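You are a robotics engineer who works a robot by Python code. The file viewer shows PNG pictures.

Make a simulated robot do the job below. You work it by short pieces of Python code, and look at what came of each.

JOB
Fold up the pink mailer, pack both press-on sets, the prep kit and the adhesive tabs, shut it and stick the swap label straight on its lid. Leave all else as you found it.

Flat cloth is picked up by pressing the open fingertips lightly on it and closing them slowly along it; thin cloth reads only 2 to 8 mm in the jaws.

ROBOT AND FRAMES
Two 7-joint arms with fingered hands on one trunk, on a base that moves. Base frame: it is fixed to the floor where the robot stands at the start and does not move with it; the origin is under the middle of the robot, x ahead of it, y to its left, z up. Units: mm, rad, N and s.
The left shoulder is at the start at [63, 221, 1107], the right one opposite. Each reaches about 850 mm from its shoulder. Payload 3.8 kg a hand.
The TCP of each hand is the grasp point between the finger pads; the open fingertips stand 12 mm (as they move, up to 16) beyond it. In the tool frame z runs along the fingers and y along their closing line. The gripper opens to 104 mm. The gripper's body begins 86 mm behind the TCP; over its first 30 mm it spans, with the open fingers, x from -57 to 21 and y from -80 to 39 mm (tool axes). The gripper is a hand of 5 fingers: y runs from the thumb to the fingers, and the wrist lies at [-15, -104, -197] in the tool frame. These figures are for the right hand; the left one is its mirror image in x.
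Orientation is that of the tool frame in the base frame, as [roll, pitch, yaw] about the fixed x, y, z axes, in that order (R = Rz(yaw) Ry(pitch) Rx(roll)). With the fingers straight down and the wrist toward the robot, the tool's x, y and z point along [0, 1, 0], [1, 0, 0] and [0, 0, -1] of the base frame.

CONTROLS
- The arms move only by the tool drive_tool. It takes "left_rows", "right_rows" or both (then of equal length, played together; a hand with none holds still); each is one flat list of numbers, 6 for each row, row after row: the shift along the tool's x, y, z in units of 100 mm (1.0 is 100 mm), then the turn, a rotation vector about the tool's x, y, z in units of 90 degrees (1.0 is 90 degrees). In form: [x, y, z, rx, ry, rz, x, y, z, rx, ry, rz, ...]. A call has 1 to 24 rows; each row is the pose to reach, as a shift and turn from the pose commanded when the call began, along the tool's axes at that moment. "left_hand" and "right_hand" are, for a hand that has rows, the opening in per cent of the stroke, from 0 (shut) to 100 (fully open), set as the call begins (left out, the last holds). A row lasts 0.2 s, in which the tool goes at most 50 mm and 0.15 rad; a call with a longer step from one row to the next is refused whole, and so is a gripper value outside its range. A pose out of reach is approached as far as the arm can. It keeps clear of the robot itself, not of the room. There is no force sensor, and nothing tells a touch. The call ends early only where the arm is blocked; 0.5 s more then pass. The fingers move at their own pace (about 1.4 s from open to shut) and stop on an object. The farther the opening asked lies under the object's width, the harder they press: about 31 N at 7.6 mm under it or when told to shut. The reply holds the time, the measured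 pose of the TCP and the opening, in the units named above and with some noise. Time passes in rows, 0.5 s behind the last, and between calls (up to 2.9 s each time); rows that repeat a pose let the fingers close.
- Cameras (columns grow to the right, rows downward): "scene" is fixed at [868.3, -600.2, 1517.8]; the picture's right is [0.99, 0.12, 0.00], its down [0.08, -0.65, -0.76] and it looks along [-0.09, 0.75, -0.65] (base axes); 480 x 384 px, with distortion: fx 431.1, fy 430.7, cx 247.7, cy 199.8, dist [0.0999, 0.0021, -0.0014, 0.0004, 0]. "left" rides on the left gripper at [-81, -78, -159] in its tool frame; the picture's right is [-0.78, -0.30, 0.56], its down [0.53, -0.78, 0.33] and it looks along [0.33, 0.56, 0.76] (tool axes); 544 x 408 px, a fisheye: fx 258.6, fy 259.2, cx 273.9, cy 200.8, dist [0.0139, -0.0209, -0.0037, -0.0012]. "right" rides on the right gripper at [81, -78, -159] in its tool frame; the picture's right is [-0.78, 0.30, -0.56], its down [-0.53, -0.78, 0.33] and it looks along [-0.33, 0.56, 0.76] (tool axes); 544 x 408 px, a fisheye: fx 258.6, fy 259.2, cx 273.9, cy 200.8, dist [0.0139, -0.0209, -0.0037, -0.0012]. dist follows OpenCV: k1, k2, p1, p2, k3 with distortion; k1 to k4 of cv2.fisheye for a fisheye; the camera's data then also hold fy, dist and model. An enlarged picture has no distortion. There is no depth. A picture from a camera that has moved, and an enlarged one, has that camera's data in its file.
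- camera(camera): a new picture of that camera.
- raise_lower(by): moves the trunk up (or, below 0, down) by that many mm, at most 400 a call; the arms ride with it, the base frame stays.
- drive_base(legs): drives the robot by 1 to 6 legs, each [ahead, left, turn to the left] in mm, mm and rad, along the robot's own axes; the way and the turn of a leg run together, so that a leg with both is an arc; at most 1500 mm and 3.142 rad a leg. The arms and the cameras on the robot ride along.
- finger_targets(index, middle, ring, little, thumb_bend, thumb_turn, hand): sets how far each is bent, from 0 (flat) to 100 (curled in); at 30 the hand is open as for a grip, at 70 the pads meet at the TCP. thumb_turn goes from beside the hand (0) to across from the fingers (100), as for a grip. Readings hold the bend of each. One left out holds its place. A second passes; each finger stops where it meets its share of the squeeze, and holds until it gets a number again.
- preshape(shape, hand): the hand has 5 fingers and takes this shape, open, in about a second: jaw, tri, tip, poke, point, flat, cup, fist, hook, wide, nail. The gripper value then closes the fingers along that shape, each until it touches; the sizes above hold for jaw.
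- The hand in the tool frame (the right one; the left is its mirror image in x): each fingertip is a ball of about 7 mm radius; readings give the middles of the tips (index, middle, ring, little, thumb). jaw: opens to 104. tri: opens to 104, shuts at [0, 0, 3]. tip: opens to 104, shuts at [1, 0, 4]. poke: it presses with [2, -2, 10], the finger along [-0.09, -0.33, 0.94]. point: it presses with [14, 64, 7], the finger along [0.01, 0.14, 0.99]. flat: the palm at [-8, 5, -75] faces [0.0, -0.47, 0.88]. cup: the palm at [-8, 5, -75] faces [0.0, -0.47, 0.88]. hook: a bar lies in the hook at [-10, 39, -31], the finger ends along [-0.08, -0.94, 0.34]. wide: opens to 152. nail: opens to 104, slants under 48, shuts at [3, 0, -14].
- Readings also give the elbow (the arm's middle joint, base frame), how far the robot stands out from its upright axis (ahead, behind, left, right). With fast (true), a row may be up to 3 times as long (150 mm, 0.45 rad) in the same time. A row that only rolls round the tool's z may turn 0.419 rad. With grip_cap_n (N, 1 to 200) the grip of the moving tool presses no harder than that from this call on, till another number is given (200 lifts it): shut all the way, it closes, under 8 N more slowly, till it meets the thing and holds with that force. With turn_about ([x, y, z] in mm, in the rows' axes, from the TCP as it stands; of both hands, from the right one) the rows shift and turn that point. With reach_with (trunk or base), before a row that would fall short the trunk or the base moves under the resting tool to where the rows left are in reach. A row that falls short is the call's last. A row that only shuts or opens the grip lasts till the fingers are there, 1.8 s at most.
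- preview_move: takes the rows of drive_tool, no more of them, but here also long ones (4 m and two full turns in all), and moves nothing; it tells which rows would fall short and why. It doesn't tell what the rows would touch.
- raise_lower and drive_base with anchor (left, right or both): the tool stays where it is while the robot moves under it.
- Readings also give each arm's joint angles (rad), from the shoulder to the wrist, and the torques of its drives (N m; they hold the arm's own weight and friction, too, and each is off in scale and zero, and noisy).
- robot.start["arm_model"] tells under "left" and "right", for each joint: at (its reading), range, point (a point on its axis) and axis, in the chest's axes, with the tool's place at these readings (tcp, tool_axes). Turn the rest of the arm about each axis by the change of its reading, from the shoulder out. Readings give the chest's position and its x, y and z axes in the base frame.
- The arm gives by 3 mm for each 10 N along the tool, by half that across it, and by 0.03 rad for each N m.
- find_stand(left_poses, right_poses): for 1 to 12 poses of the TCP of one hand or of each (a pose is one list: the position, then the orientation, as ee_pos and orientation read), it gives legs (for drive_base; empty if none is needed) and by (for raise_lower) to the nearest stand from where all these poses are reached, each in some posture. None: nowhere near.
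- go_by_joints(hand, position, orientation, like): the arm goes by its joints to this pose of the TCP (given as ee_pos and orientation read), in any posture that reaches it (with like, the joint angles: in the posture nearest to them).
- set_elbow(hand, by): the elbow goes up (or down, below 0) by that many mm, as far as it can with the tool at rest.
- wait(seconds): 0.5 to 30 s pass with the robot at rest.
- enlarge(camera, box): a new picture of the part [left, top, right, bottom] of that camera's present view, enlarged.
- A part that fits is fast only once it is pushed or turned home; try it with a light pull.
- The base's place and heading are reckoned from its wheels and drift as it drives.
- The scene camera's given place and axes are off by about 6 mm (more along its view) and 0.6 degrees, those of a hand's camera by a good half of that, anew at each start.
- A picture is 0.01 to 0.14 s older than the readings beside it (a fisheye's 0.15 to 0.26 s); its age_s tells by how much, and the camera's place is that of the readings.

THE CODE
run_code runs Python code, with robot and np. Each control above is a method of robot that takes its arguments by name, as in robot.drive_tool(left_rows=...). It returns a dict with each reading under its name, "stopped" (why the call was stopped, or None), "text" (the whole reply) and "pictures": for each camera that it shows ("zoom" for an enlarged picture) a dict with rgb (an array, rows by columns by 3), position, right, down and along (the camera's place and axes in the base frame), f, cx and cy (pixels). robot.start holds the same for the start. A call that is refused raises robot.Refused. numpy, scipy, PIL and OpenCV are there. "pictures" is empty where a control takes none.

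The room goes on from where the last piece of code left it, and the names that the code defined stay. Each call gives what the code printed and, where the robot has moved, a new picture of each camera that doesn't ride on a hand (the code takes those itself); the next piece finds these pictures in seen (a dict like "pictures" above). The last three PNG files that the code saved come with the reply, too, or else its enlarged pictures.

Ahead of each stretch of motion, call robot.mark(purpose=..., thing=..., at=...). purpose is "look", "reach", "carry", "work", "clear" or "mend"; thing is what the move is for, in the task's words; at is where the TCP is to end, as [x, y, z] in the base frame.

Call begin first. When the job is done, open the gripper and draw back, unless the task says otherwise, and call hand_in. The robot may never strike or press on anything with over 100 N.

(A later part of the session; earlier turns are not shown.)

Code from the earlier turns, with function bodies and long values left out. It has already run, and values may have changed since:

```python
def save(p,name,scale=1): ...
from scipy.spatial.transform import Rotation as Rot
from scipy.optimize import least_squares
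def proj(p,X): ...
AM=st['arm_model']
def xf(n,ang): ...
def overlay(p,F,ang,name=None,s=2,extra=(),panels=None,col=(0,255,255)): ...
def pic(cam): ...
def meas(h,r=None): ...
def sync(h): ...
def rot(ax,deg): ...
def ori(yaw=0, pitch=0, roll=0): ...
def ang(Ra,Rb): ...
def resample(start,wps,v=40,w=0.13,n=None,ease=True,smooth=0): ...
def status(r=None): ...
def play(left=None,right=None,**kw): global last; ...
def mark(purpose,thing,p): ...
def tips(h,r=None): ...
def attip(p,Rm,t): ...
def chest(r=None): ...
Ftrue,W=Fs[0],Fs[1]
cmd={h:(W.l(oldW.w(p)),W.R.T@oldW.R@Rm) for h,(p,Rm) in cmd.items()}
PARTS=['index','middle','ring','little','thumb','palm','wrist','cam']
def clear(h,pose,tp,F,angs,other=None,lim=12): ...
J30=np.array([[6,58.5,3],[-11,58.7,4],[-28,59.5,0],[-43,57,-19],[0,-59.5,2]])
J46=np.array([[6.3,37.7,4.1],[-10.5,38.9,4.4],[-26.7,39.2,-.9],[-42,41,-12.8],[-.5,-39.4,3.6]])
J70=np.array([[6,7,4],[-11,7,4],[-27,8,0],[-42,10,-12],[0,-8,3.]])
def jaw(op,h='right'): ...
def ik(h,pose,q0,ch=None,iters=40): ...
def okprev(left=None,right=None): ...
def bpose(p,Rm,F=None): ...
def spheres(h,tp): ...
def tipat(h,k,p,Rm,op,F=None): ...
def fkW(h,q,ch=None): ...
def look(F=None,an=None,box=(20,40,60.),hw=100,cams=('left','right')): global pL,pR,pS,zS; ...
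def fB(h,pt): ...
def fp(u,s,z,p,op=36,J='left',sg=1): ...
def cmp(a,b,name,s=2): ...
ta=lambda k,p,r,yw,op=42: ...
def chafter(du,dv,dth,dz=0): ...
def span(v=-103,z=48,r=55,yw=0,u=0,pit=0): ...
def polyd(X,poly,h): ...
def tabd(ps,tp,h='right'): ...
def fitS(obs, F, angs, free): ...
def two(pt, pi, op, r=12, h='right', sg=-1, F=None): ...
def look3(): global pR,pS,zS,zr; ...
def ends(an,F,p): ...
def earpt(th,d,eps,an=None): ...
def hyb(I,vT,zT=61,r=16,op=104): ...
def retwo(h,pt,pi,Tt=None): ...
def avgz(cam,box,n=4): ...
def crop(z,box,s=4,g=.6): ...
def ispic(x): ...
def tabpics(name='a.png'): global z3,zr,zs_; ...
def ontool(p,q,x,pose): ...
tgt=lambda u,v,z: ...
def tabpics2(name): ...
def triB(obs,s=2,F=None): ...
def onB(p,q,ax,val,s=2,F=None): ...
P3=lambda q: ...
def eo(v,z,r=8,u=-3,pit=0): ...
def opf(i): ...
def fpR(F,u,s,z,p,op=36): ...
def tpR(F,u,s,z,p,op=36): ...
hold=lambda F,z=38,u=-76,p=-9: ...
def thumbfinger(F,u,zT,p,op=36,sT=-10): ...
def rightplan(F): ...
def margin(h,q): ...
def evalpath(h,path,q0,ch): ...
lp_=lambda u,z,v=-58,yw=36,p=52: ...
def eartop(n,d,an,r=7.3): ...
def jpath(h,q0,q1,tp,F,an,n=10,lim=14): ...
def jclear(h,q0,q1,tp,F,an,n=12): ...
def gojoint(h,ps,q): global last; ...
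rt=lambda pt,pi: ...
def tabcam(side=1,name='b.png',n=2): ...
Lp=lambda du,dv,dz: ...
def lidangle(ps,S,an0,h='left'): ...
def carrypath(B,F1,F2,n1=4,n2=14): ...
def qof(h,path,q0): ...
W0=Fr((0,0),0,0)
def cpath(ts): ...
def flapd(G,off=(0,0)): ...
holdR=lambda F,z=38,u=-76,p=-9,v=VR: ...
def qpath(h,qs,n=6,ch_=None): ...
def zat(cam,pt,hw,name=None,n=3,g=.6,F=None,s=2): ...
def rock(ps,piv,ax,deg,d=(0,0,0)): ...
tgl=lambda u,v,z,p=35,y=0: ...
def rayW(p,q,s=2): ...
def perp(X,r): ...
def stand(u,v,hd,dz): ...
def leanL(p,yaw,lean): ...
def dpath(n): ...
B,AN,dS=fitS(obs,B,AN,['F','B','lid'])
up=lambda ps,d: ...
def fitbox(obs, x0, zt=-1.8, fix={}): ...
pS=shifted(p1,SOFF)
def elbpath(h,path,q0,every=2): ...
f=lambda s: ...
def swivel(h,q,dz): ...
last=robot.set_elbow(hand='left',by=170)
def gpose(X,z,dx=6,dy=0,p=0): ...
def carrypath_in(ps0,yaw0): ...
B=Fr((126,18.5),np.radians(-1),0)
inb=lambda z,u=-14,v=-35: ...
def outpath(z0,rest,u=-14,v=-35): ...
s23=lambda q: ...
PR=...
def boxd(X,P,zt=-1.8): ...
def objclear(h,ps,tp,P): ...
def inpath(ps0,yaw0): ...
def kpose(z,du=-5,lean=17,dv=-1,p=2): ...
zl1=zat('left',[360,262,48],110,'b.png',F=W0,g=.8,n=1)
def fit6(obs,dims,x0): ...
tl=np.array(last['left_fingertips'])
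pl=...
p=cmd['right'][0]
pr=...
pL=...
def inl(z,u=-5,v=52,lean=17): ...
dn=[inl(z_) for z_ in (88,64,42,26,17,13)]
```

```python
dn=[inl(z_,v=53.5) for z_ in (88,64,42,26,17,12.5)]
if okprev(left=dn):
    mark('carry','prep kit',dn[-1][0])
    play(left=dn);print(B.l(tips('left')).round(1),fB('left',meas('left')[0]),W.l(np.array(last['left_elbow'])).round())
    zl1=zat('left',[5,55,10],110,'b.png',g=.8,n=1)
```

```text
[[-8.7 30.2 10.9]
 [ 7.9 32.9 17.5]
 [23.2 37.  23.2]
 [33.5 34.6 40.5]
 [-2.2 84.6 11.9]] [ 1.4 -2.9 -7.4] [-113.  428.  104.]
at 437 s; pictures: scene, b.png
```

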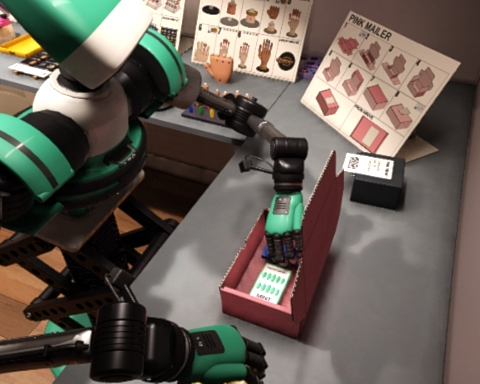

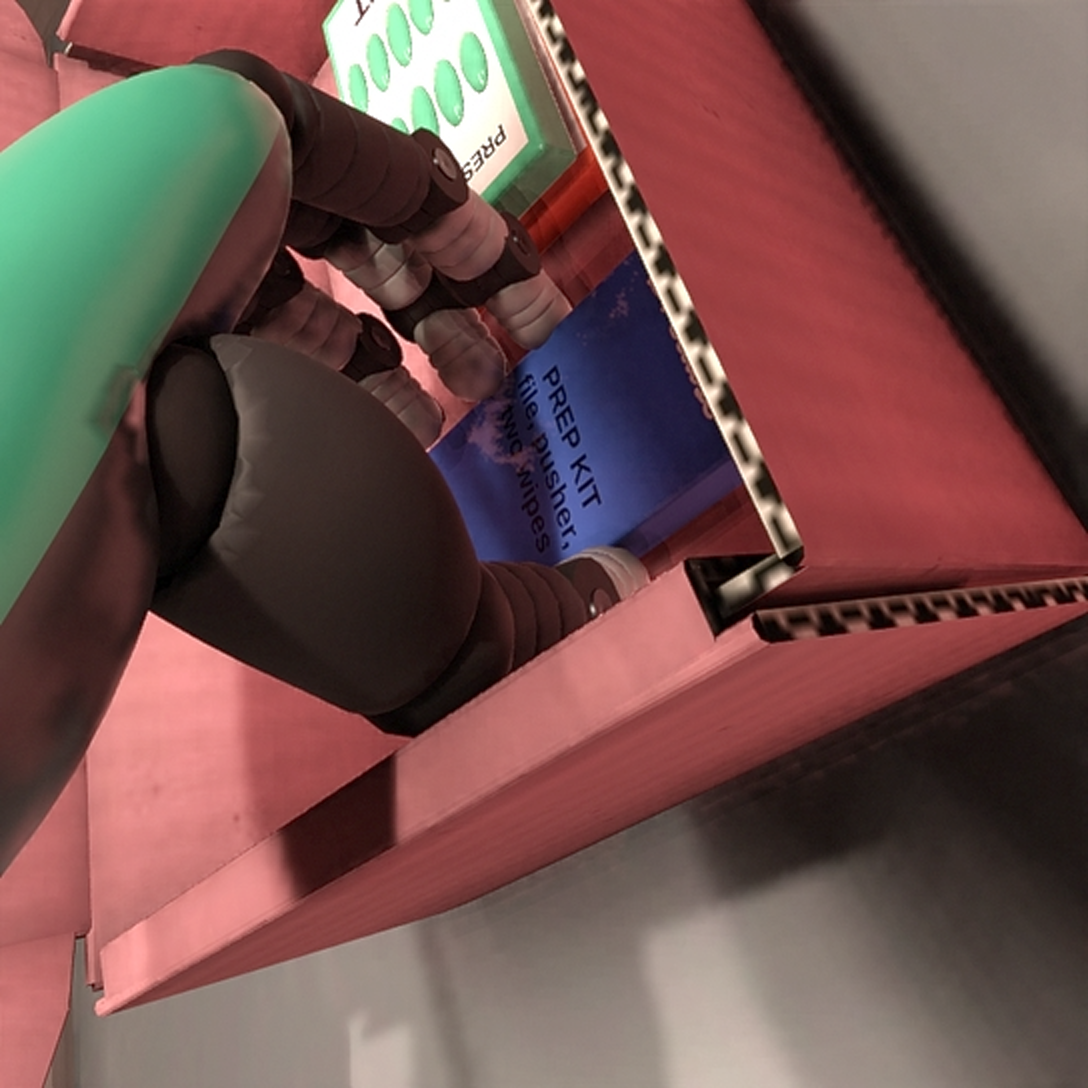

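```python
LW=(np.array([95.,235,150]),rot('y',-25)@ori(-88,5))
pl=[cmd['left']]*2+[inl(36,v=54),inl(68,v=54),inl(100,v=56)];pl+=resample(pl[-1],[inl(125,-14,110,19),LW],v=36,smooth=1)
pr=[cmd['right']]*7+resample(cmd['right'],[(np.array([116.,-215,122]),ori(64,0)),bpose([-20,-130,122],ori(83,0)),inb(106)],v=40,w=.13,smooth=1)+[inb(z_) for z_ in (84,60,43,35.5,33.5)]
tl=jaw(55,'left');tr=np.array(last['right_fingertips'])
for i in range(max(len(pl),len(pr))):
    a=pl[min(i,len(pl)-1)];b=pr[min(i,len(pr)-1)];s_=(clear('left',a,tl,B,AN,('right',b,tr),8),clear('right',b,tr,B,AN,None,8))
    if any(s_):print(i,s_)
elbpath('left',pl,np.array(last['left_joint angles']))
if okprev(left=pl,right=pr):
    mark('carry','adhesive tabs',pr[-1][0])
    play(left=pl,right=pr,left_hand=55/1.52);status();print(W.l(np.array(last['left_elbow'])).round(),B.l(tips('right')).round(1),fB('right',meas('right')[0]))
    zr1=zat('right',[-6,0,20],130,'a.png',g=.8,n=1)
```

```text
0 ('base/index:-1 base/thumb:1 table/index:1 table/thumb:3 base/middle:4 iL/thumb:4 table/middle:6 sL/thumb:7', '')
1 ('base/index:-1 base/thumb:1 table/index:1 table/thumb:3 base/middle:4 iL/thumb:4 table/middle:6 sL/thumb:7', '')
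2 ('iL/thumb:4 sL/thumb:5', '')
3 ('iL/thumb:8', '')
[-111  426  106] m0.54 [-104  425  113] m0.53 [-83 419 137] m0.46 [-105  453  146] m0.44 [-158  502  158] m0.35 [-211  535  179] m0.32
left pos [ 94.  236.9 150.2] err [-1.   1.9  0.2] roterr [0.1 0.  0. ] open 53.6 q [ 0.76  1.14 -0.24  2.2  -1.41  1.25  2.2 ]
right pos [109.1 -15.4  36.2] err [-2.3  0.8  2.7] roterr [ 0.5 -0.6  0.1] open 81.0 q [ 1.3   0.84 -1.09  1.87  1.66 -1.21 -0.65]
t 442.2 stopped None
[-209.  534.  177.] [[-21.9  14.2  31. ]
 [ -4.3  10.9  32.7]
 [ 11.6  11.   36.5]
 [ 24.8  10.4  49.3]
 [-15.7 -77.9  33. ]] [ 2.7 -0.2 -9.6]
at 442 s; pictures: scene, a.png
```

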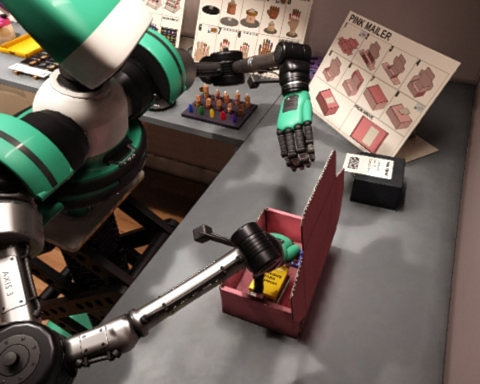

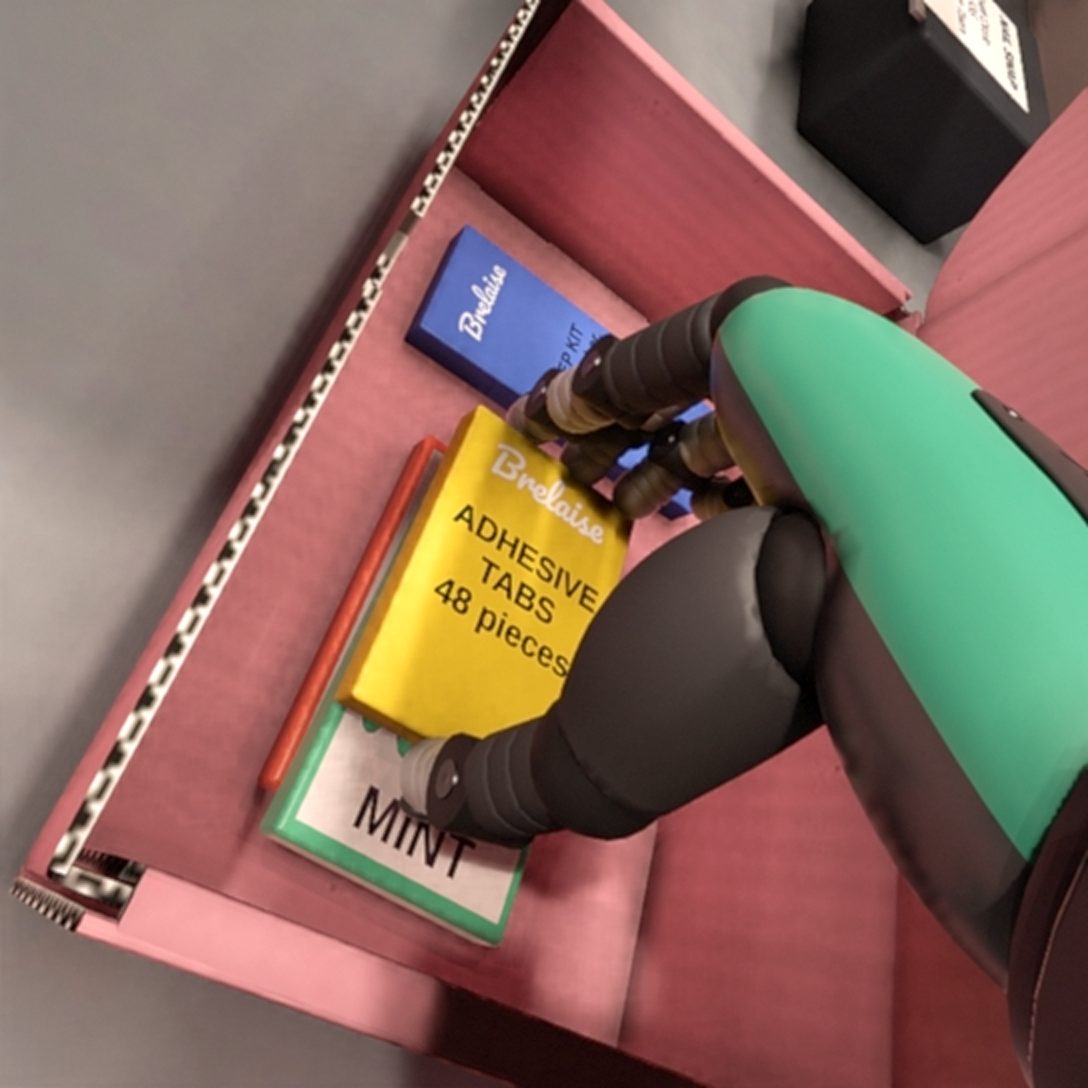

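```python
print([onB(zr1,q,2,z_) for q,z_ in (((272,828),20),((499,944),20),((145,868),75),((268,785),10),((465,225),10),((420,318),10))])
play(right=[inb(37.5),inb(38.5),inb(38.5)],right_hand=94/1.04,grip_cap_n=200)
zr1=zat('right',[-6,0,20],130,'a.png',g=.8,n=1);print(B.l(tips('right')).round(1),last['right_opening'])
```

```text
[array([-38.3, -94.1,  20. ]), array([ 19.2, -97.1,  20. ]), array([ -70.3, -110.2,   75. ]), array([-39.4, -86. ,  10. ]), array([-54.8,  80.9,  10. ]), array([-54.4,  39.9,  10. ])]
[[-22.2  19.   33.2]
 [ -3.9  19.3  33.2]
 [ 11.4  17.9  36.7]
 [ 27.2  16.9  52.6]
 [-15.6 -89.5  34. ]] 94.8
at 443 s; pictures: scene, a.png
```

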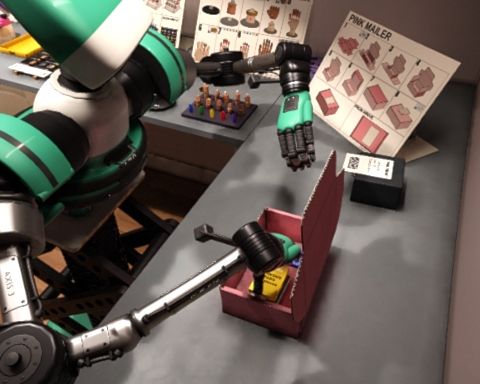

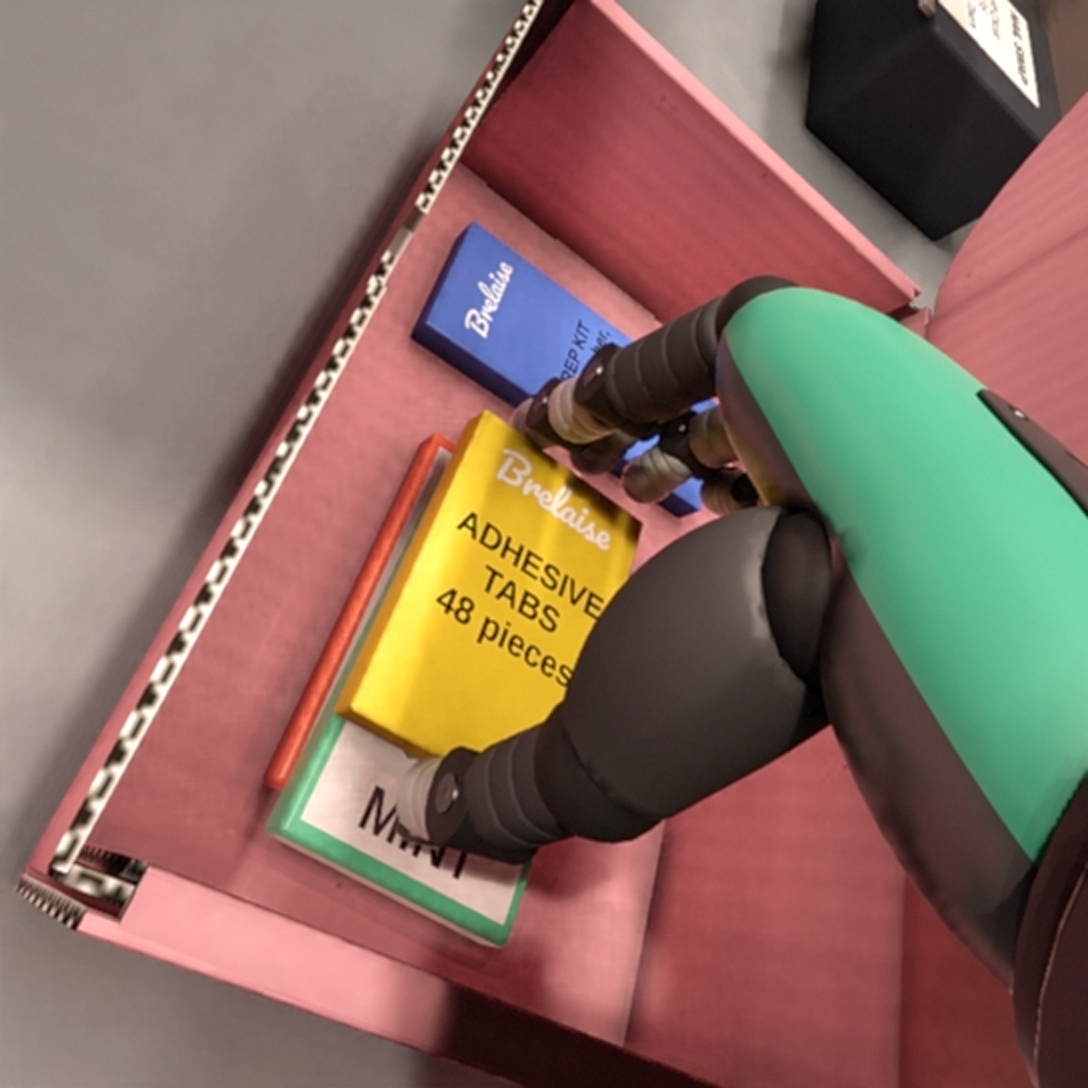

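```python
def lidF(an=None,F=None):
    an=an or AN;F=F or B;Rm,t=xf('lid',an);return Rm@np.array([148.3,0,-.9])+t,Rm   # hinge point, axes (r, v, inner normal) in the box frame
def hs(sg,psi,lean=0,tilt=0):
    # handshake orientation in the box frame; sg=-1 right, +1 left
    return rot('y',-lean)@rot('x',sg*tilt)@ori(-sg*psi,90,-sg*90)
def flapP(sg,r,d,th,off=0,an=None):
    o,Rm=lidF(an);t=np.radians(th);return o+Rm@np.array([r,sg*(108+d*np.cos(t)+off*np.sin(t)),d*np.sin(t)-off*np.cos(t)])
def lean_(an=None): an=an or AN;return an['B']+an['lid']-90
def pin(sg,th,psi,d=38,r=102,off=0):
    Rm=hs(sg,psi,lean_());return bpose(*attip(flapP(sg,r,d,th,off),Rm,[0,-.5,3.5]))
H={-1:'right',1:'left'}
for th,psi,op in ((0,45,40),(0,45,12),(0,45,8),(20,40,5),(45,30,2),(70,22,2),(90,22,3)):
    an=dict(AN,dL=th,dR=th)
    print(th,psi,op,'R:',clear('right',pin(-1,th,psi),jaw(op),B,an,('left',pin(1,th,psi),jaw(op,'left')),5))
for dz in (100,155):
    c=stand(-366,47,1,-155+dz)
    for sg in (-1,1):
        h=H[sg];P=[pin(sg,0,45,95),pin(sg,0,45),pin(sg,45,30),pin(sg,70,22)]
        for sd in ([0,.3,0,1.8,-sg*1.5,0.3,0],[0,.3,0,1.8,sg*1.5,-0.3,0],[0,.3,0,1.8,0,0.3,-sg*1.5],[0,.3,0,1.8,0,0.3,sg*1.5]):
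            m,w,Q=evalpath(h,P,sd,c);print(dz,h,round(m,2),round(w,1),Q[0].round(1),Q[-1].round(1),fkW(h,Q[0],c)[1][3].round())
print(last['left_joint angles'],last['right_joint angles'])
```

```text
0 45 40 R: dR/little:5
0 45 12 R: dR/little:-8 dR/index:-5 dR/ring:-1 dR/middle:1 dR/thumb:1
0 45 8 R: dR/little:-8 dR/index:-6 dR/ring:-2 dR/middle:-1 dR/thumb:0
20 40 5 R: dR/little:-5 dR/index:-2 dR/ring:-1 dR/thumb:0 dR/middle:1
45 30 2 R: dR/little:-2 dR/index:0 dR/middle:0 dR/ring:0 dR/thumb:0
70 22 2 R: dR/index:-1 dR/middle:0 dR/thumb:0 dR/ring:1 dR/little:3
90 22 3 R: dR/index:-1 dR/middle:-1 dR/thumb:0 dR/ring:1
100 right 0.44 0.0 [-0.1  0.5 -0.   2.   1.9  0.1  0.1] [-0.1  0.2 -0.4  2.1  1.7  0.8 -0.1] [-344. -315.  125.]
100 right 0.0 20.3 [-0.1  0.3  0.1  2.  -2.3  0.1 -2.1] [-0.3 -0.4 -0.   2.1 -2.4 -0.1 -2.7] [-349. -271.  105.]
100 right 0.0 41.4 [-0.1  0.4  0.   2.   0.2 -0.   1.7] [-0.3 -0.4  0.   2.1 -0.1  0.1  1.2] [-348. -282.  109.]
100 right 0.0 7.2 [ 0.   1.  -0.4  2.  -1.3 -0.5 -2.6] [ 0.4  0.8 -1.   2.1 -1.1 -1.4 -3. ] [-305. -405.  201.]
100 left 0.0 25.9 [-0.   0.2 -0.   1.9 -2.3  0.1 -2.2] [-0.3 -0.4 -0.2  2.  -2.3 -0.2 -2.9] [-338.  315.   91.]
100 left 0.0 13.9 [-0.   0.   0.   1.9  1.1 -0.2  0.5] [-0.2 -0.4 -0.2  2.   0.9  0.2  0.2] [-338.  282.   88.]
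100 left 0.0 3.6 [ 0.4  1.  -0.8  1.9 -1.2 -0.7 -2.7] [ 0.7  0.6 -1.3  2.  -1.  -1.5 -3. ] [-259.  497.  208.]
100 left 0.0 73.0 [-0.   0.3 -0.1  1.9  0.1 -0.1  1.6] [-0.3 -0.4 -0.1  2.  -0.   0.2  1. ] [-336.  339.   96.]
155 right 0.4 0.0 [-0.1  0.6 -0.3  1.7  1.3  0.3  0.8] [-0.2 -0.  -0.3  1.8  1.3  0.6  0.2] [-331. -342.  199.]
155 right 0.1 0.0 [-0.1  0.5 -0.1  1.7 -2.2 -0.2 -2. ] [-0.2 -0.3 -0.1  1.8 -2.4 -0.3 -2.6] [-343. -306.  178.]
155 right 0.0 21.5 [-0.1  0.4 -0.   1.7  0.2  0.1  1.7] [-0.2 -0.4  0.1  1.8  0.2  0.2  1. ] [-348. -274.  164.]
155 right 0.0 182.2 [-0.  -0.2  0.4  1.7 -1.6  0.5 -3. ] [-0.2 -0.4  0.3  1.9 -1.4  0.3 -3. ] [-326. -129.  150.]
155 left 0.07 0.0 [-0.   0.3 -0.2  1.7 -2.2 -0.1 -2.2] [-0.2 -0.3 -0.2  1.7 -2.3 -0.4 -2.7] [-333.  361.  161.]
155 left 0.0 84.8 [-0.  -0.   0.1  1.7  1.9 -0.2 -0.3] [-0.2 -0.4  0.   1.8  2.9 -0.3 -1.9] [-340.  267.  146.]
155 left 0.0 209.9 [-0.  -0.2  0.2  1.7 -1.6  0.4 -3. ] [-0.2 -0.4  0.2  1.9 -1.4  0.3 -3. ] [-330.  213.  152.]
155 left 0.0 33.4 [-0.   0.2 -0.1  1.7  0.1  0.1  1.6] [-0.2 -0.4 -0.1  1.7  0.3  0.3  0.8] [-338.  335.  154.]
[0.764, 1.145, -0.237, 2.196, -1.41, 1.25, 2.204] [1.306, 0.833, -1.093, 1.873, 1.658, -1.222, -0.635]
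at 443 s; pictures: none, as the robot has not moved
```

```python
import time, inspect
status()
```

```text
left pos [ 94.7 237.4 150. ] err [-0.3  2.4  0. ] roterr [0.1 0.  0. ] open 53.6 q [ 0.76  1.14 -0.24  2.2  -1.41  1.25  2.2 ]
right pos [109.4 -15.8  36.7] err [-2.   0.5 -1.8] roterr [ 0.   0.1 -0.1] open 94.8 q [ 1.31  0.83 -1.09  1.87  1.66 -1.22 -0.64]
t 443.3 stopped None
at 443 s; pictures: none, as the robot has not moved
```

```python
look(hw=110)
save(pS,'full.png',2)
```

```text
at 443 s; pictures: l.png, r.png, full.png
```

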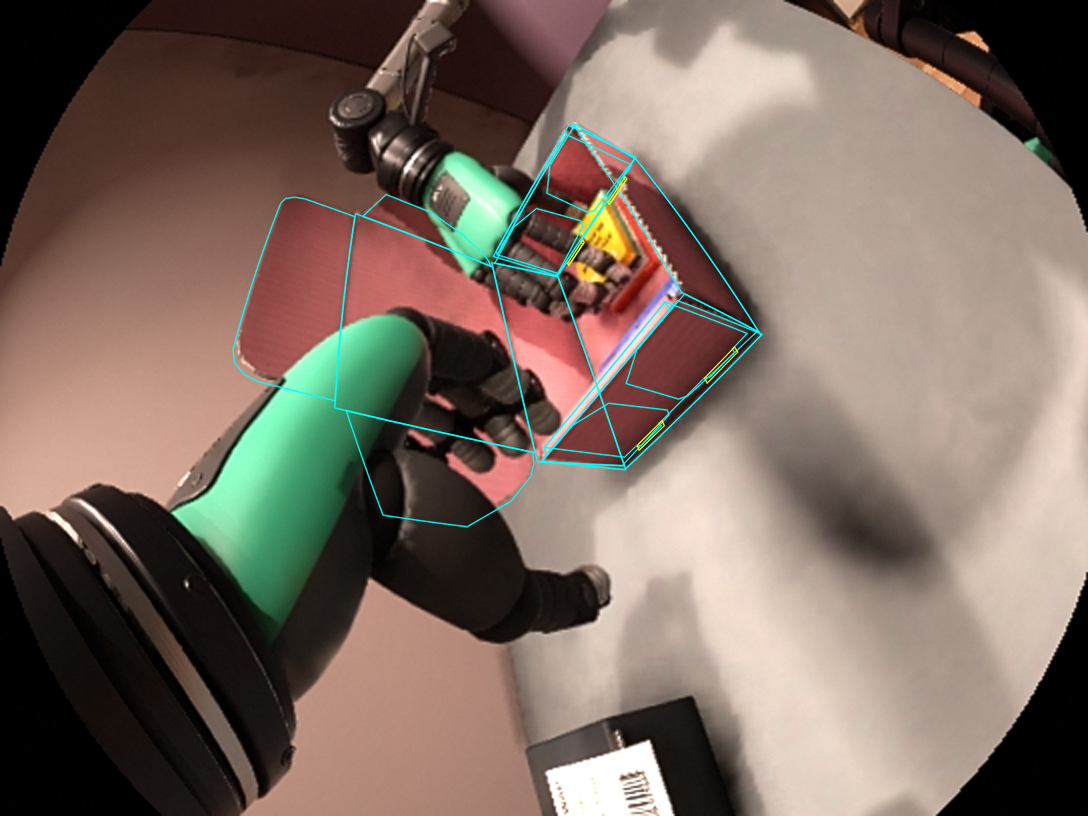

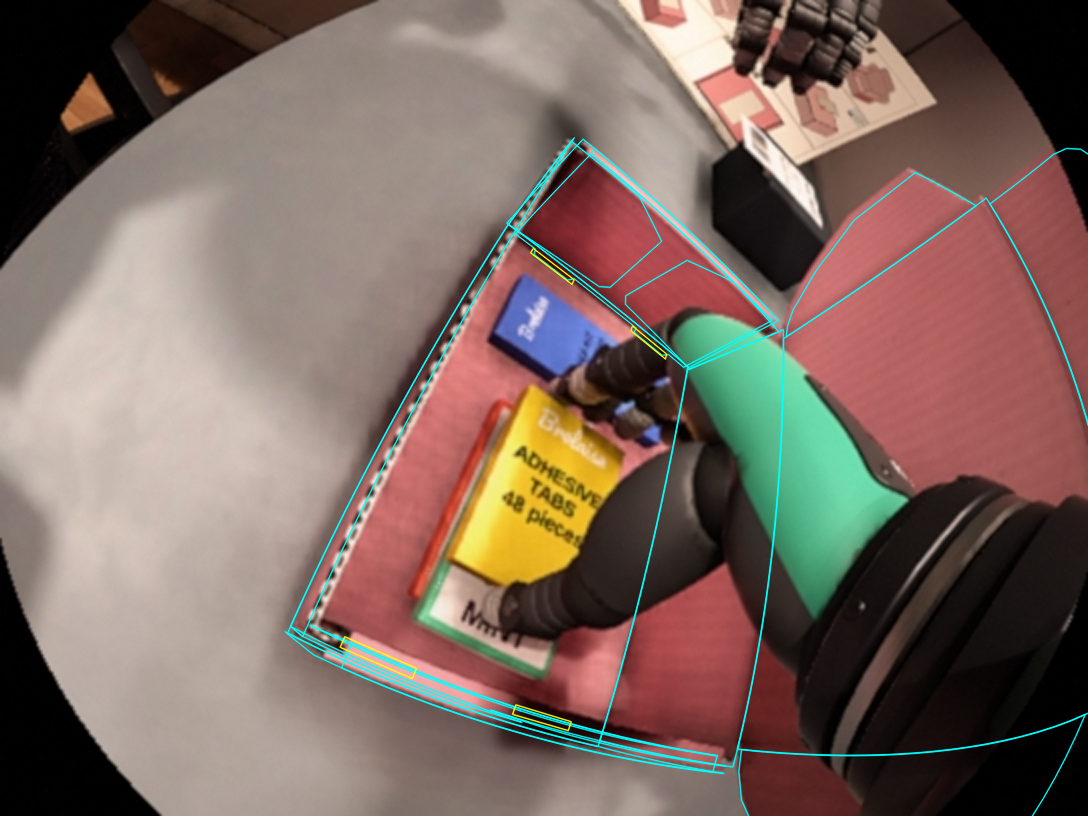

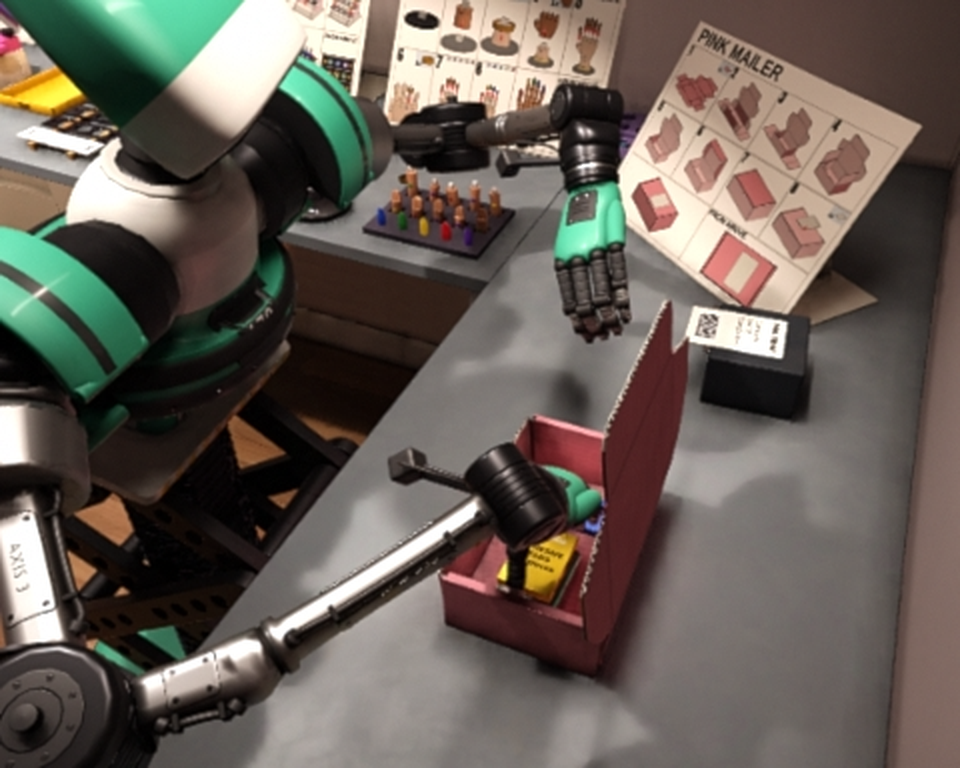

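```python
z=avgz('scene',[305,25,465,160],6);z['rgb']=z['rgb'].astype(np.uint8);save(z,'card.png',2.2);print(z['rgb'].shape)
```

```text
(384, 480, 3)
at 443 s; pictures: card.png
```

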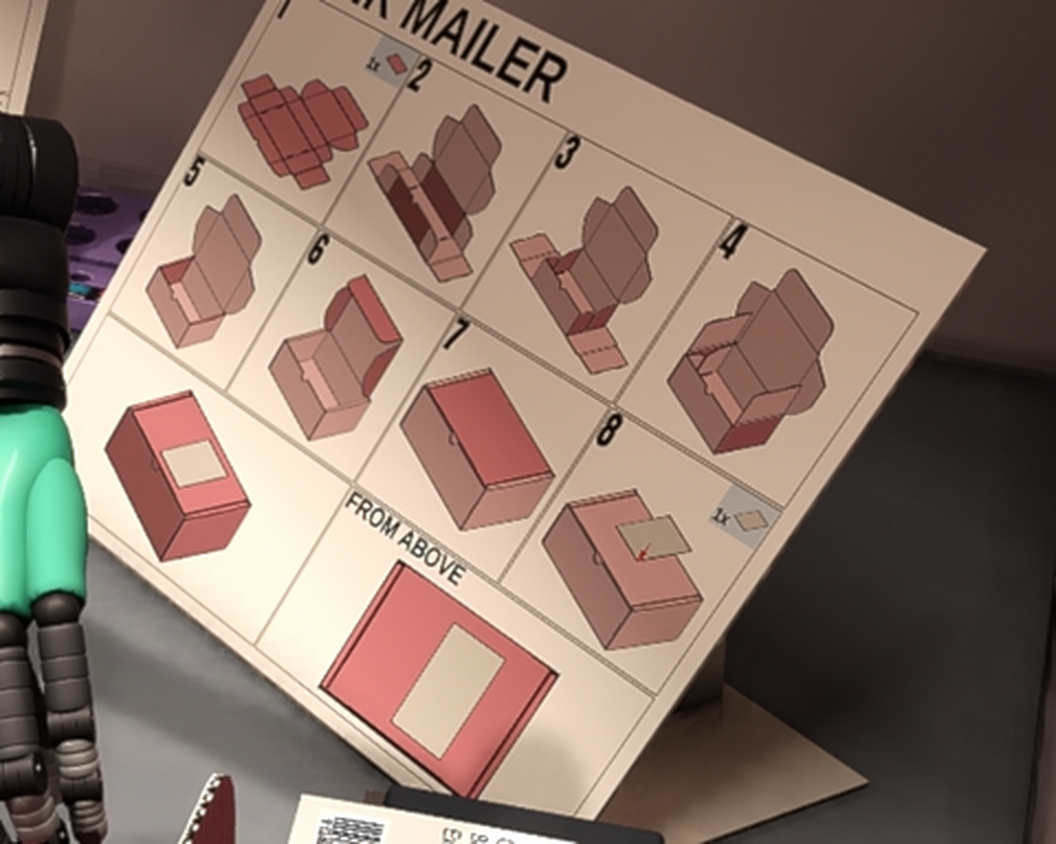

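```python
print(np.round(AM['left']['range'],2).tolist(),np.round(AM['right']['range'],2).tolist())
ch=chest();print(ch[0].round(1))
for h in ('left','right'):
    ps,pts=fkW(h,last[h+'_joint angles'],ch);print(h,pts.round().tolist());print(cmd[h][1].round(2).tolist())
print(J70,J46,J30,PARTS)
c0=stand(-366,47,1,0);print(c0[0], stand(-366,47,1,-153)[0])
def multi(h,ps,c,n=40,seed=0):
    rg=np.array(AM[h]['range']);rs=np.random.RandomState(seed);o=[]
    for i in range(n):
        q,e,ea,pts=ik(h,ps,rg[:,0]+(rg[:,1]-rg[:,0])*(.15+.7*rs.rand(7)),c,iters=70)
        if e<1 and ea<.5 and not any(abs(q-a[1]).max()<.6 for a in o): o.append((margin(h,q),q,pts[3]))
    for m,q,el in sorted(o,key=lambda a:-a[0])[:5]: print('  m%.2f'%m,q.round(2),el.round())
for h,sg in (('right',-1),('left',1)):
    for th,psi in ((0,68),(55,22)):
        print(h,th,psi,pin(sg,th,psi)[0].round());multi(h,pin(sg,th,psi),c0,20)
```

```text
[[-1.15, 2.97], [-0.4, 2.57], [-2.57, 2.57], [0.03, 2.51], [-2.86, 2.86], [-2.01, 2.01], [-3.0, 3.0]] [[-1.15, 2.97], [-0.4, 2.57], [-2.57, 2.57], [0.03, 2.51], [-2.86, 2.86], [-2.01, 2.01], [-3.0, 3.0]]
[-331.    48.4  280.8]
left [[-295.0, 201.0, 272.0], [-296.0, 270.0, 272.0], [-279.0, 350.0, 241.0], [-211.0, 535.0, 177.0], [-121.0, 492.0, 223.0], [25.0, 358.0, 325.0], [43.0, 321.0, 289.0]]
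[[0.91, -0.01, 0.42], [0.03, -1.0, -0.09], [0.42, 0.09, -0.9]]
right [[-290.0, -103.0, 272.0], [-289.0, -172.0, 272.0], [-236.0, -236.0, 244.0], [-89.0, -367.0, 182.0], [-5.0, -299.0, 193.0], [122.0, -120.0, 234.0], [123.0, -87.0, 190.0]]
[[-1.0, 0.02, 0.0], [0.02, 1.0, 0.0], [0.0, 0.0, -1.0]]
[[  6.   7.   4.]
 [-11.   7.   4.]
 [-27.   8.   0.]
 [-42.  10. -12.]
 [  0.  -8.   3.]] [[  6.3  37.7   4.1]
 [-10.5  38.9   4.4]
 [-26.7  39.2  -0.9]
 [-42.   41.  -12.8]
 [ -0.5 -39.4   3.6]] [[  6.   58.5   3. ]
 [-11.   58.7   4. ]
 [-28.   59.5   0. ]
 [-43.   57.  -19. ]
 [  0.  -59.5   2. ]] ['index', 'middle', 'ring', 'little', 'thumb', 'palm', 'wrist', 'cam']
[-378.99802004   46.77311872  441.6       ] [-333.71691762   47.5635033   283.704     ]
right 0 68 [ 192. -132.  175.]
  m0.92 [ 0.47  1.   -0.97  1.59  1.02  0.51  1.48] [-244. -404.  283.]
  m0.72 [ 0.45  0.99 -0.94  1.59 -2.14 -0.5  -1.65] [-246. -403.  280.]
  m0.43 [ 0.06  0.49 -0.14  1.59  2.44 -0.41 -0.43] [-303. -307.  180.]
  m0.26 [ 0.15 -0.14  0.43  1.59  1.5  -0.94 -0.08] [-281. -144.  153.]
  m0.02 [ 1.53 -0.38  2.4   1.59  0.03 -1.82 -0.93] [-62. -78. 391.]
right 55 22 [ 159. -114.  171.]
  m0.68 [ 0.05  0.48 -0.66  1.83  1.77  1.01  0.16] [-312. -293.  172.]
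  m0.27 [ 0.75  0.79 -1.53  1.83 -0.92 -1.53 -2.73] [-186. -358.  267.]
  m0.14 [-0.23 -0.26 -0.06  1.83 -2.26 -0.32 -2.71] [-387.  -98.  161.]
  m0.10 [-0.23 -0.3  -0.04  1.83  0.77  0.29  0.52] [-386.  -87.  164.]
left 0 68 [197. 167. 175.]
  m0.95 [ 0.56  0.84 -1.03  1.56  1.05  0.43  1.38] [-230.  472.  261.]
  m0.75 [ 0.55  0.84 -1.02  1.56 -2.11 -0.43 -1.76] [-231.  471.  259.]
  m0.54 [ 0.15  0.39 -0.26  1.56  2.32 -0.36 -0.39] [-290.  374.  171.]
  m0.29 [ 0.14 -0.11  0.21  1.56  1.54 -0.79 -0.1 ] [-289.  243.  152.]
left 55 22 [164. 149. 171.]
  m0.70 [ 0.1   0.3  -0.71  1.74  1.68  0.95  0.11] [-310.  337.  156.]
  m0.26 [ 0.88  0.6  -1.67  1.74 -0.85 -1.59 -2.75] [-158.  413.  264.]
  m0.12 [-0.18 -0.29 -0.2   1.74 -2.25 -0.39 -2.77] [-379.  180.  162.]
  m0.11 [-0.18 -0.29 -0.19  1.74  0.88  0.39  0.38] [-379.  178.  163.]
at 443 s; pictures: none, as the robot has not moved
```

```python
def anA(al,Bv=86,**k):
    a=dict(AN);a['B']=Bv;a['lid']=180-al-Bv;a.update(k);return a
def tuckP(d,th,off,an,v=0):
    o,Rm=lidF(an);t=np.radians(th);return o+Rm@np.array([144+d*np.cos(t)+off*np.sin(t),v,d*np.sin(t)-off*np.cos(t)])
def lidP(r,v,off,an):
    o,Rm=lidF(an);return o+Rm@np.array([r,v,-off])
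print(lidF(anA(42))[0],lidF(anA(42))[1].round(2))
keyR=[pin(-1,0,68,d=90),pin(-1,0,68),pin(-1,55,22),tipat('right',0,flapP(-1,108,38,100,8,anA(42)),hs(-1,45),0),
      bpose(*attip(tuckP(42,0,0,anA(45),-20),ori(10,85),[0,0,3.5])),tipat('right',0,tuckP(45,100,8,anA(28),-20),ori(10,50),0),tipat('right',0,lidP(130,-20,8,anA(0)),ori(10,30),0)]
keyL=[pin(1,0,68,d=90),pin(1,0,68),pin(1,55,22),tipat('left',0,flapP(1,108,38,100,8,anA(42)),hs(1,45),0),
      tipat('left',0,lidP(14,70,8,anA(42)),ori(-70,35),0),(np.array([190,370,72.]),ori(3,58)),bpose([-45,-5,80],ori(0,58))]
def chain(h,keys,q0,c):
    q=np.array(q0,float);o=[];prev=None
    for k in keys:
        p=[k] if prev is None else resample(prev,[k],ease=False)
        m,w,Q=evalpath(h,p,q,c);q=Q[-1];prev=k;pts=fkW(h,q,c)[1]
        print('   m%.2f w%.1f'%(m,w),q.round(2),'el',pts[3].round(),'wr',pts[5].round(),'d',round(np.linalg.norm(pts[5]-pts[1])))
for u,dz in ((-366,-60),(-366,0),(-366,50)):
    c=stand(u,47,1,dz);print(u,dz);print(' R');chain('right',keyR,[.47,1,-.97,1.59,1.02,.51,1.48],c);print(' L');chain('left',keyL,[.56,.84,-1.03,1.56,1.05,.43,1.38],c)
S=spheres('right',last['right_fingertips'])
for z in (38,60,90,120,150,175,195): print(z,clear('right',inb(z),last['right_fingertips'],B,AN,lim=22))
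```

```text
[80.25024531  0.         74.28905725] [[-0.74  0.   -0.67]
 [ 0.    1.    0.  ]
 [ 0.67  0.   -0.74]]
-366 -60
 R
   m0.75 w0.0 [ 0.49  1.25 -0.88  1.77  1.08  0.5   1.57] el [-255. -442.  276.] wr [  21. -325.  139.] d 440
   m0.68 w0.0 [ 0.45  1.13 -0.81  1.83  1.23  0.4   1.32] el [-248. -428.  247.] wr [  22. -273.  139.] d 425
   m0.42 w0.0 [ 0.13  0.6  -0.68  2.07  1.95  1.11 -0.02] el [-289. -322.  124.] wr [-59. -87. 129.] d 368
   m0.33 w0.0 [-0.09  0.91 -0.67  2.18  1.9   0.8   0.25] el [-331. -392.  180.] wr [-124. -150.   97.] d 340
   m0.31 w0.0 [ 0.1   0.64 -0.9   2.18  1.29  0.97 -1.23] el [-302. -329.  127.] wr [-130.  -48.  119.] d 341
   m0.18 w0.0 [-0.09  0.63 -0.8   2.33  2.02  0.86 -1.8 ] el [-347. -329.  128.] wr [-163.  -56.  146.] d 301
   m0.15 w0.0 [ 0.12  0.59 -0.76  2.36  2.69  1.11 -2.21] el [-294. -317.  121.] wr [-116.  -52.  201.] d 293
 L
   m0.75 w0.0 [ 0.6   1.08 -0.94  1.77  1.11  0.38  1.45] el [-241.  516.  242.] wr [ 33. 365. 139.] d 440
   m0.71 w0.0 [ 0.5   0.92 -0.81  1.81  1.25  0.26  1.16] el [-238.  490.  203.] wr [ 32. 313. 139.] d 431
   m0.50 w0.0 [ 0.14  0.35 -0.7   1.98  1.84  1.   -0.12] el [-298.  350.   95.] wr [-55. 130. 129.] d 391
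   m0.39 w0.0 [-0.04  0.66 -0.7   2.12  1.91  0.68  0.04] el [-345.  431.  132.] wr [-118.  196.   97.] d 355
   m0.43 w0.0 [ 1.52  0.74 -1.87  1.39  0.03  0.55  1.27] el [-99. 449. 327.] wr [155. 289. 191.] d 515
   m0.65 w0.0 [-0.11  0.26  0.12  1.84  0.07  0.02  0.21] el [-361.  347.   94.] wr [-33. 373.  88.] d 423
   m0.00 w23.1 [-0.51 -0.4  -0.48  1.9   0.23  0.29 -0.86] el [-457.  140.  147.] wr [-149.   40.   86.] d 409
-366 0
 R
   m0.99 w0.0 [ 0.52  1.09 -1.03  1.52  0.94  0.6   1.66] el [-247. -419.  305.] wr [  21. -325.  139.] d 490
   m0.92 w0.0 [ 0.48  1.   -0.97  1.59  1.03  0.51  1.47] el [-243. -405.  284.] wr [  22. -273.  139.] d 477
   m0.67 w0.0 [-0.    0.42 -0.59  1.83  1.72  0.94  0.15] el [-324. -278.  166.] wr [-59. -87. 129.] d 425
   m0.59 w0.0 [-0.16  0.72 -0.63  1.93  1.65  0.68  0.43] el [-358. -353.  208.] wr [-124. -150.   97.] d 403
   m0.55 w0.0 [-0.07  0.49 -0.79  1.94  1.01  0.92 -0.96] el [-345. -292.  171.] wr [-130.  -48.  119.] d 401
   m0.41 w0.0 [-0.35  0.34 -0.57  2.1   1.75  0.52 -1.68] el [-421. -259.  172.] wr [-163.  -56.  146.] d 361
   m0.28 w0.0 [-0.07  0.46 -0.67  2.16  2.58  0.87 -2.23] el [-345. -286.  169.] wr [-116.  -52.  201.] d 346
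 L
   m1.00 w0.0 [ 0.62  0.95 -1.11  1.52  0.97  0.52  1.56] el [-233.  493.  285.] wr [ 33. 365. 139.] d 491
   m0.95 w0.0 [ 0.56  0.84 -1.04  1.56  1.06  0.43  1.37] el [-230.  472.  261.] wr [ 32. 313. 139.] d 483
   m0.58 w0.0 [ 0.    0.18 -0.57  1.74  1.56  0.82  0.1 ] el [-334.  305.  149.] wr [-55. 130. 129.] d 446
   m0.64 w0.0 [-0.14  0.49 -0.62  1.87  1.58  0.54  0.3 ] el [-373.  390.  174.] wr [-118.  196.   97.] d 417
   m0.69 w0.0 [ 1.27  0.61 -1.76  1.12 -0.01  0.66  1.19] el [-108.  415.  344.] wr [155. 289. 191.] d 557
   m0.69 w0.0 [-0.08  0.28  0.03  1.57  0.33  0.22 -0.04] el [-354.  351.  158.] wr [-33. 373.  88.] d 480
   m0.05 w0.0 [-0.39 -0.35 -0.42  1.66  0.39  0.43 -0.86] el [-434.  155.  185.] wr [-141.   33.   96.] d 463
-366 50
 R
   m1.23 w0.0 [ 0.53  0.94 -1.14  1.27  0.85  0.71  1.73] el [-238. -392.  331.] wr [  21. -325.  139.] d 535
   m1.17 w0.0 [ 0.5   0.87 -1.09  1.34  0.91  0.63  1.58] el [-236. -378.  316.] wr [  22. -273.  139.] d 523
   m0.73 w0.0 [-0.03  0.33 -0.57  1.6   1.54  0.89  0.35] el [-332. -252.  211.] wr [-59. -87. 129.] d 475
   m0.80 w0.0 [-0.13  0.62 -0.68  1.69  1.44  0.67  0.64] el [-359. -328.  244.] wr [-124. -150.   97.] d 457
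   m0.78 w0.0 [-0.11  0.38 -0.74  1.71  0.84  0.97 -0.76] el [-359. -264.  214.] wr [-130.  -48.  119.] d 452
   m0.59 w0.0 [-0.41  0.19 -0.47  1.89  1.36  0.37 -1.35] el [-440. -218.  218.] wr [-163.  -56.  146.] d 412
   m0.36 w0.0 [-0.18  0.33 -0.59  1.97  2.5   0.68 -2.24] el [-376. -255.  212.] wr [-116.  -52.  201.] d 394
 L
   m1.21 w0.0 [ 0.62  0.81 -1.23  1.26  0.89  0.65  1.66] el [-224.  464.  320.] wr [ 33. 365. 139.] d 536
   m1.13 w0.0 [ 0.58  0.73 -1.17  1.31  0.94  0.57  1.51] el [-222.  445.  303.] wr [ 32. 313. 139.] d 529
   m0.57 w0.0 [ 0.03  0.17 -0.61  1.5   1.45  0.86  0.32] el [-326.  302.  203.] wr [-55. 130. 129.] d 494
   m0.65 w0.0 [-0.07  0.47 -0.74  1.63  1.41  0.61  0.56] el [-357.  384.  223.] wr [-118.  196.   97.] d 469
   m0.75 w0.0 [ 1.1   0.43 -1.72  0.78  0.01  0.8   1.11] el [-115.  368.  363.] wr [155. 289. 191.] d 596
   m0.77 w0.0 [-0.02  0.36 -0.15  1.3   0.56  0.42 -0.17] el [-335.  369.  218.] wr [-33. 373.  88.] d 530
   m0.16 w0.0 [-0.28 -0.25 -0.45  1.42  0.57  0.59 -0.87] el [-408.  184.  217.] wr [-141.   33.   96.] d 510
38 iR/thumb:12 sR/thumb:16 eFR/thumb:18 oR/thumb:20
60 iR/thumb:12 sR/thumb:13 eFR/thumb:18 oR/thumb:21
90 iR/thumb:16 sR/thumb:16 T/wrist:19
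120 T/wrist:16 lid/little:21
150 T/little:17 lid/little:19 T/palm:20 T/wrist:20
175 T/little:14 T/palm:17
195 T/little:11 T/palm:14
at 443 s; pictures: none, as the robot has not moved
```

```python
mark('clear','adhesive tabs',cmd['right'][0]+[0,0,160])
before={h:meas(h) for h in ('left','right')}
last=robot.raise_lower(by=160)
print(last['stopped'],last['text'].split('\n')[0])
for h in ('left','right'):
    print(h,(meas(h)[0]-before[h][0]).round(1),np.degrees(ang(meas(h)[1],before[h][1])).round(1));sync(h)
ch=chest();print(ch[0]);status()
look(hw=100,box=(20,0,110))
```

```text
None clock: 445.8
left [2.500e+00 1.000e-01 1.595e+02] 0.3
right [  0.4  -0.5 158.5] 0.3
[-381.61843704   47.91864432  444.91198332]
left pos [ 97.2 237.4 309.5] err [0. 0. 0.] roterr [0. 0. 0.] open 53.6 q [ 0.84  1.09 -0.53  2.   -1.42  1.22  2.12]
right pos [109.8 -16.3 195.2] err [0. 0. 0.] roterr [0. 0. 0.] open 94.8 q [ 0.97  0.61 -0.83  1.64  1.49 -1.42 -0.76]
t 445.8 stopped None
at 446 s; pictures: scene, s.png, l.png, r.png
```

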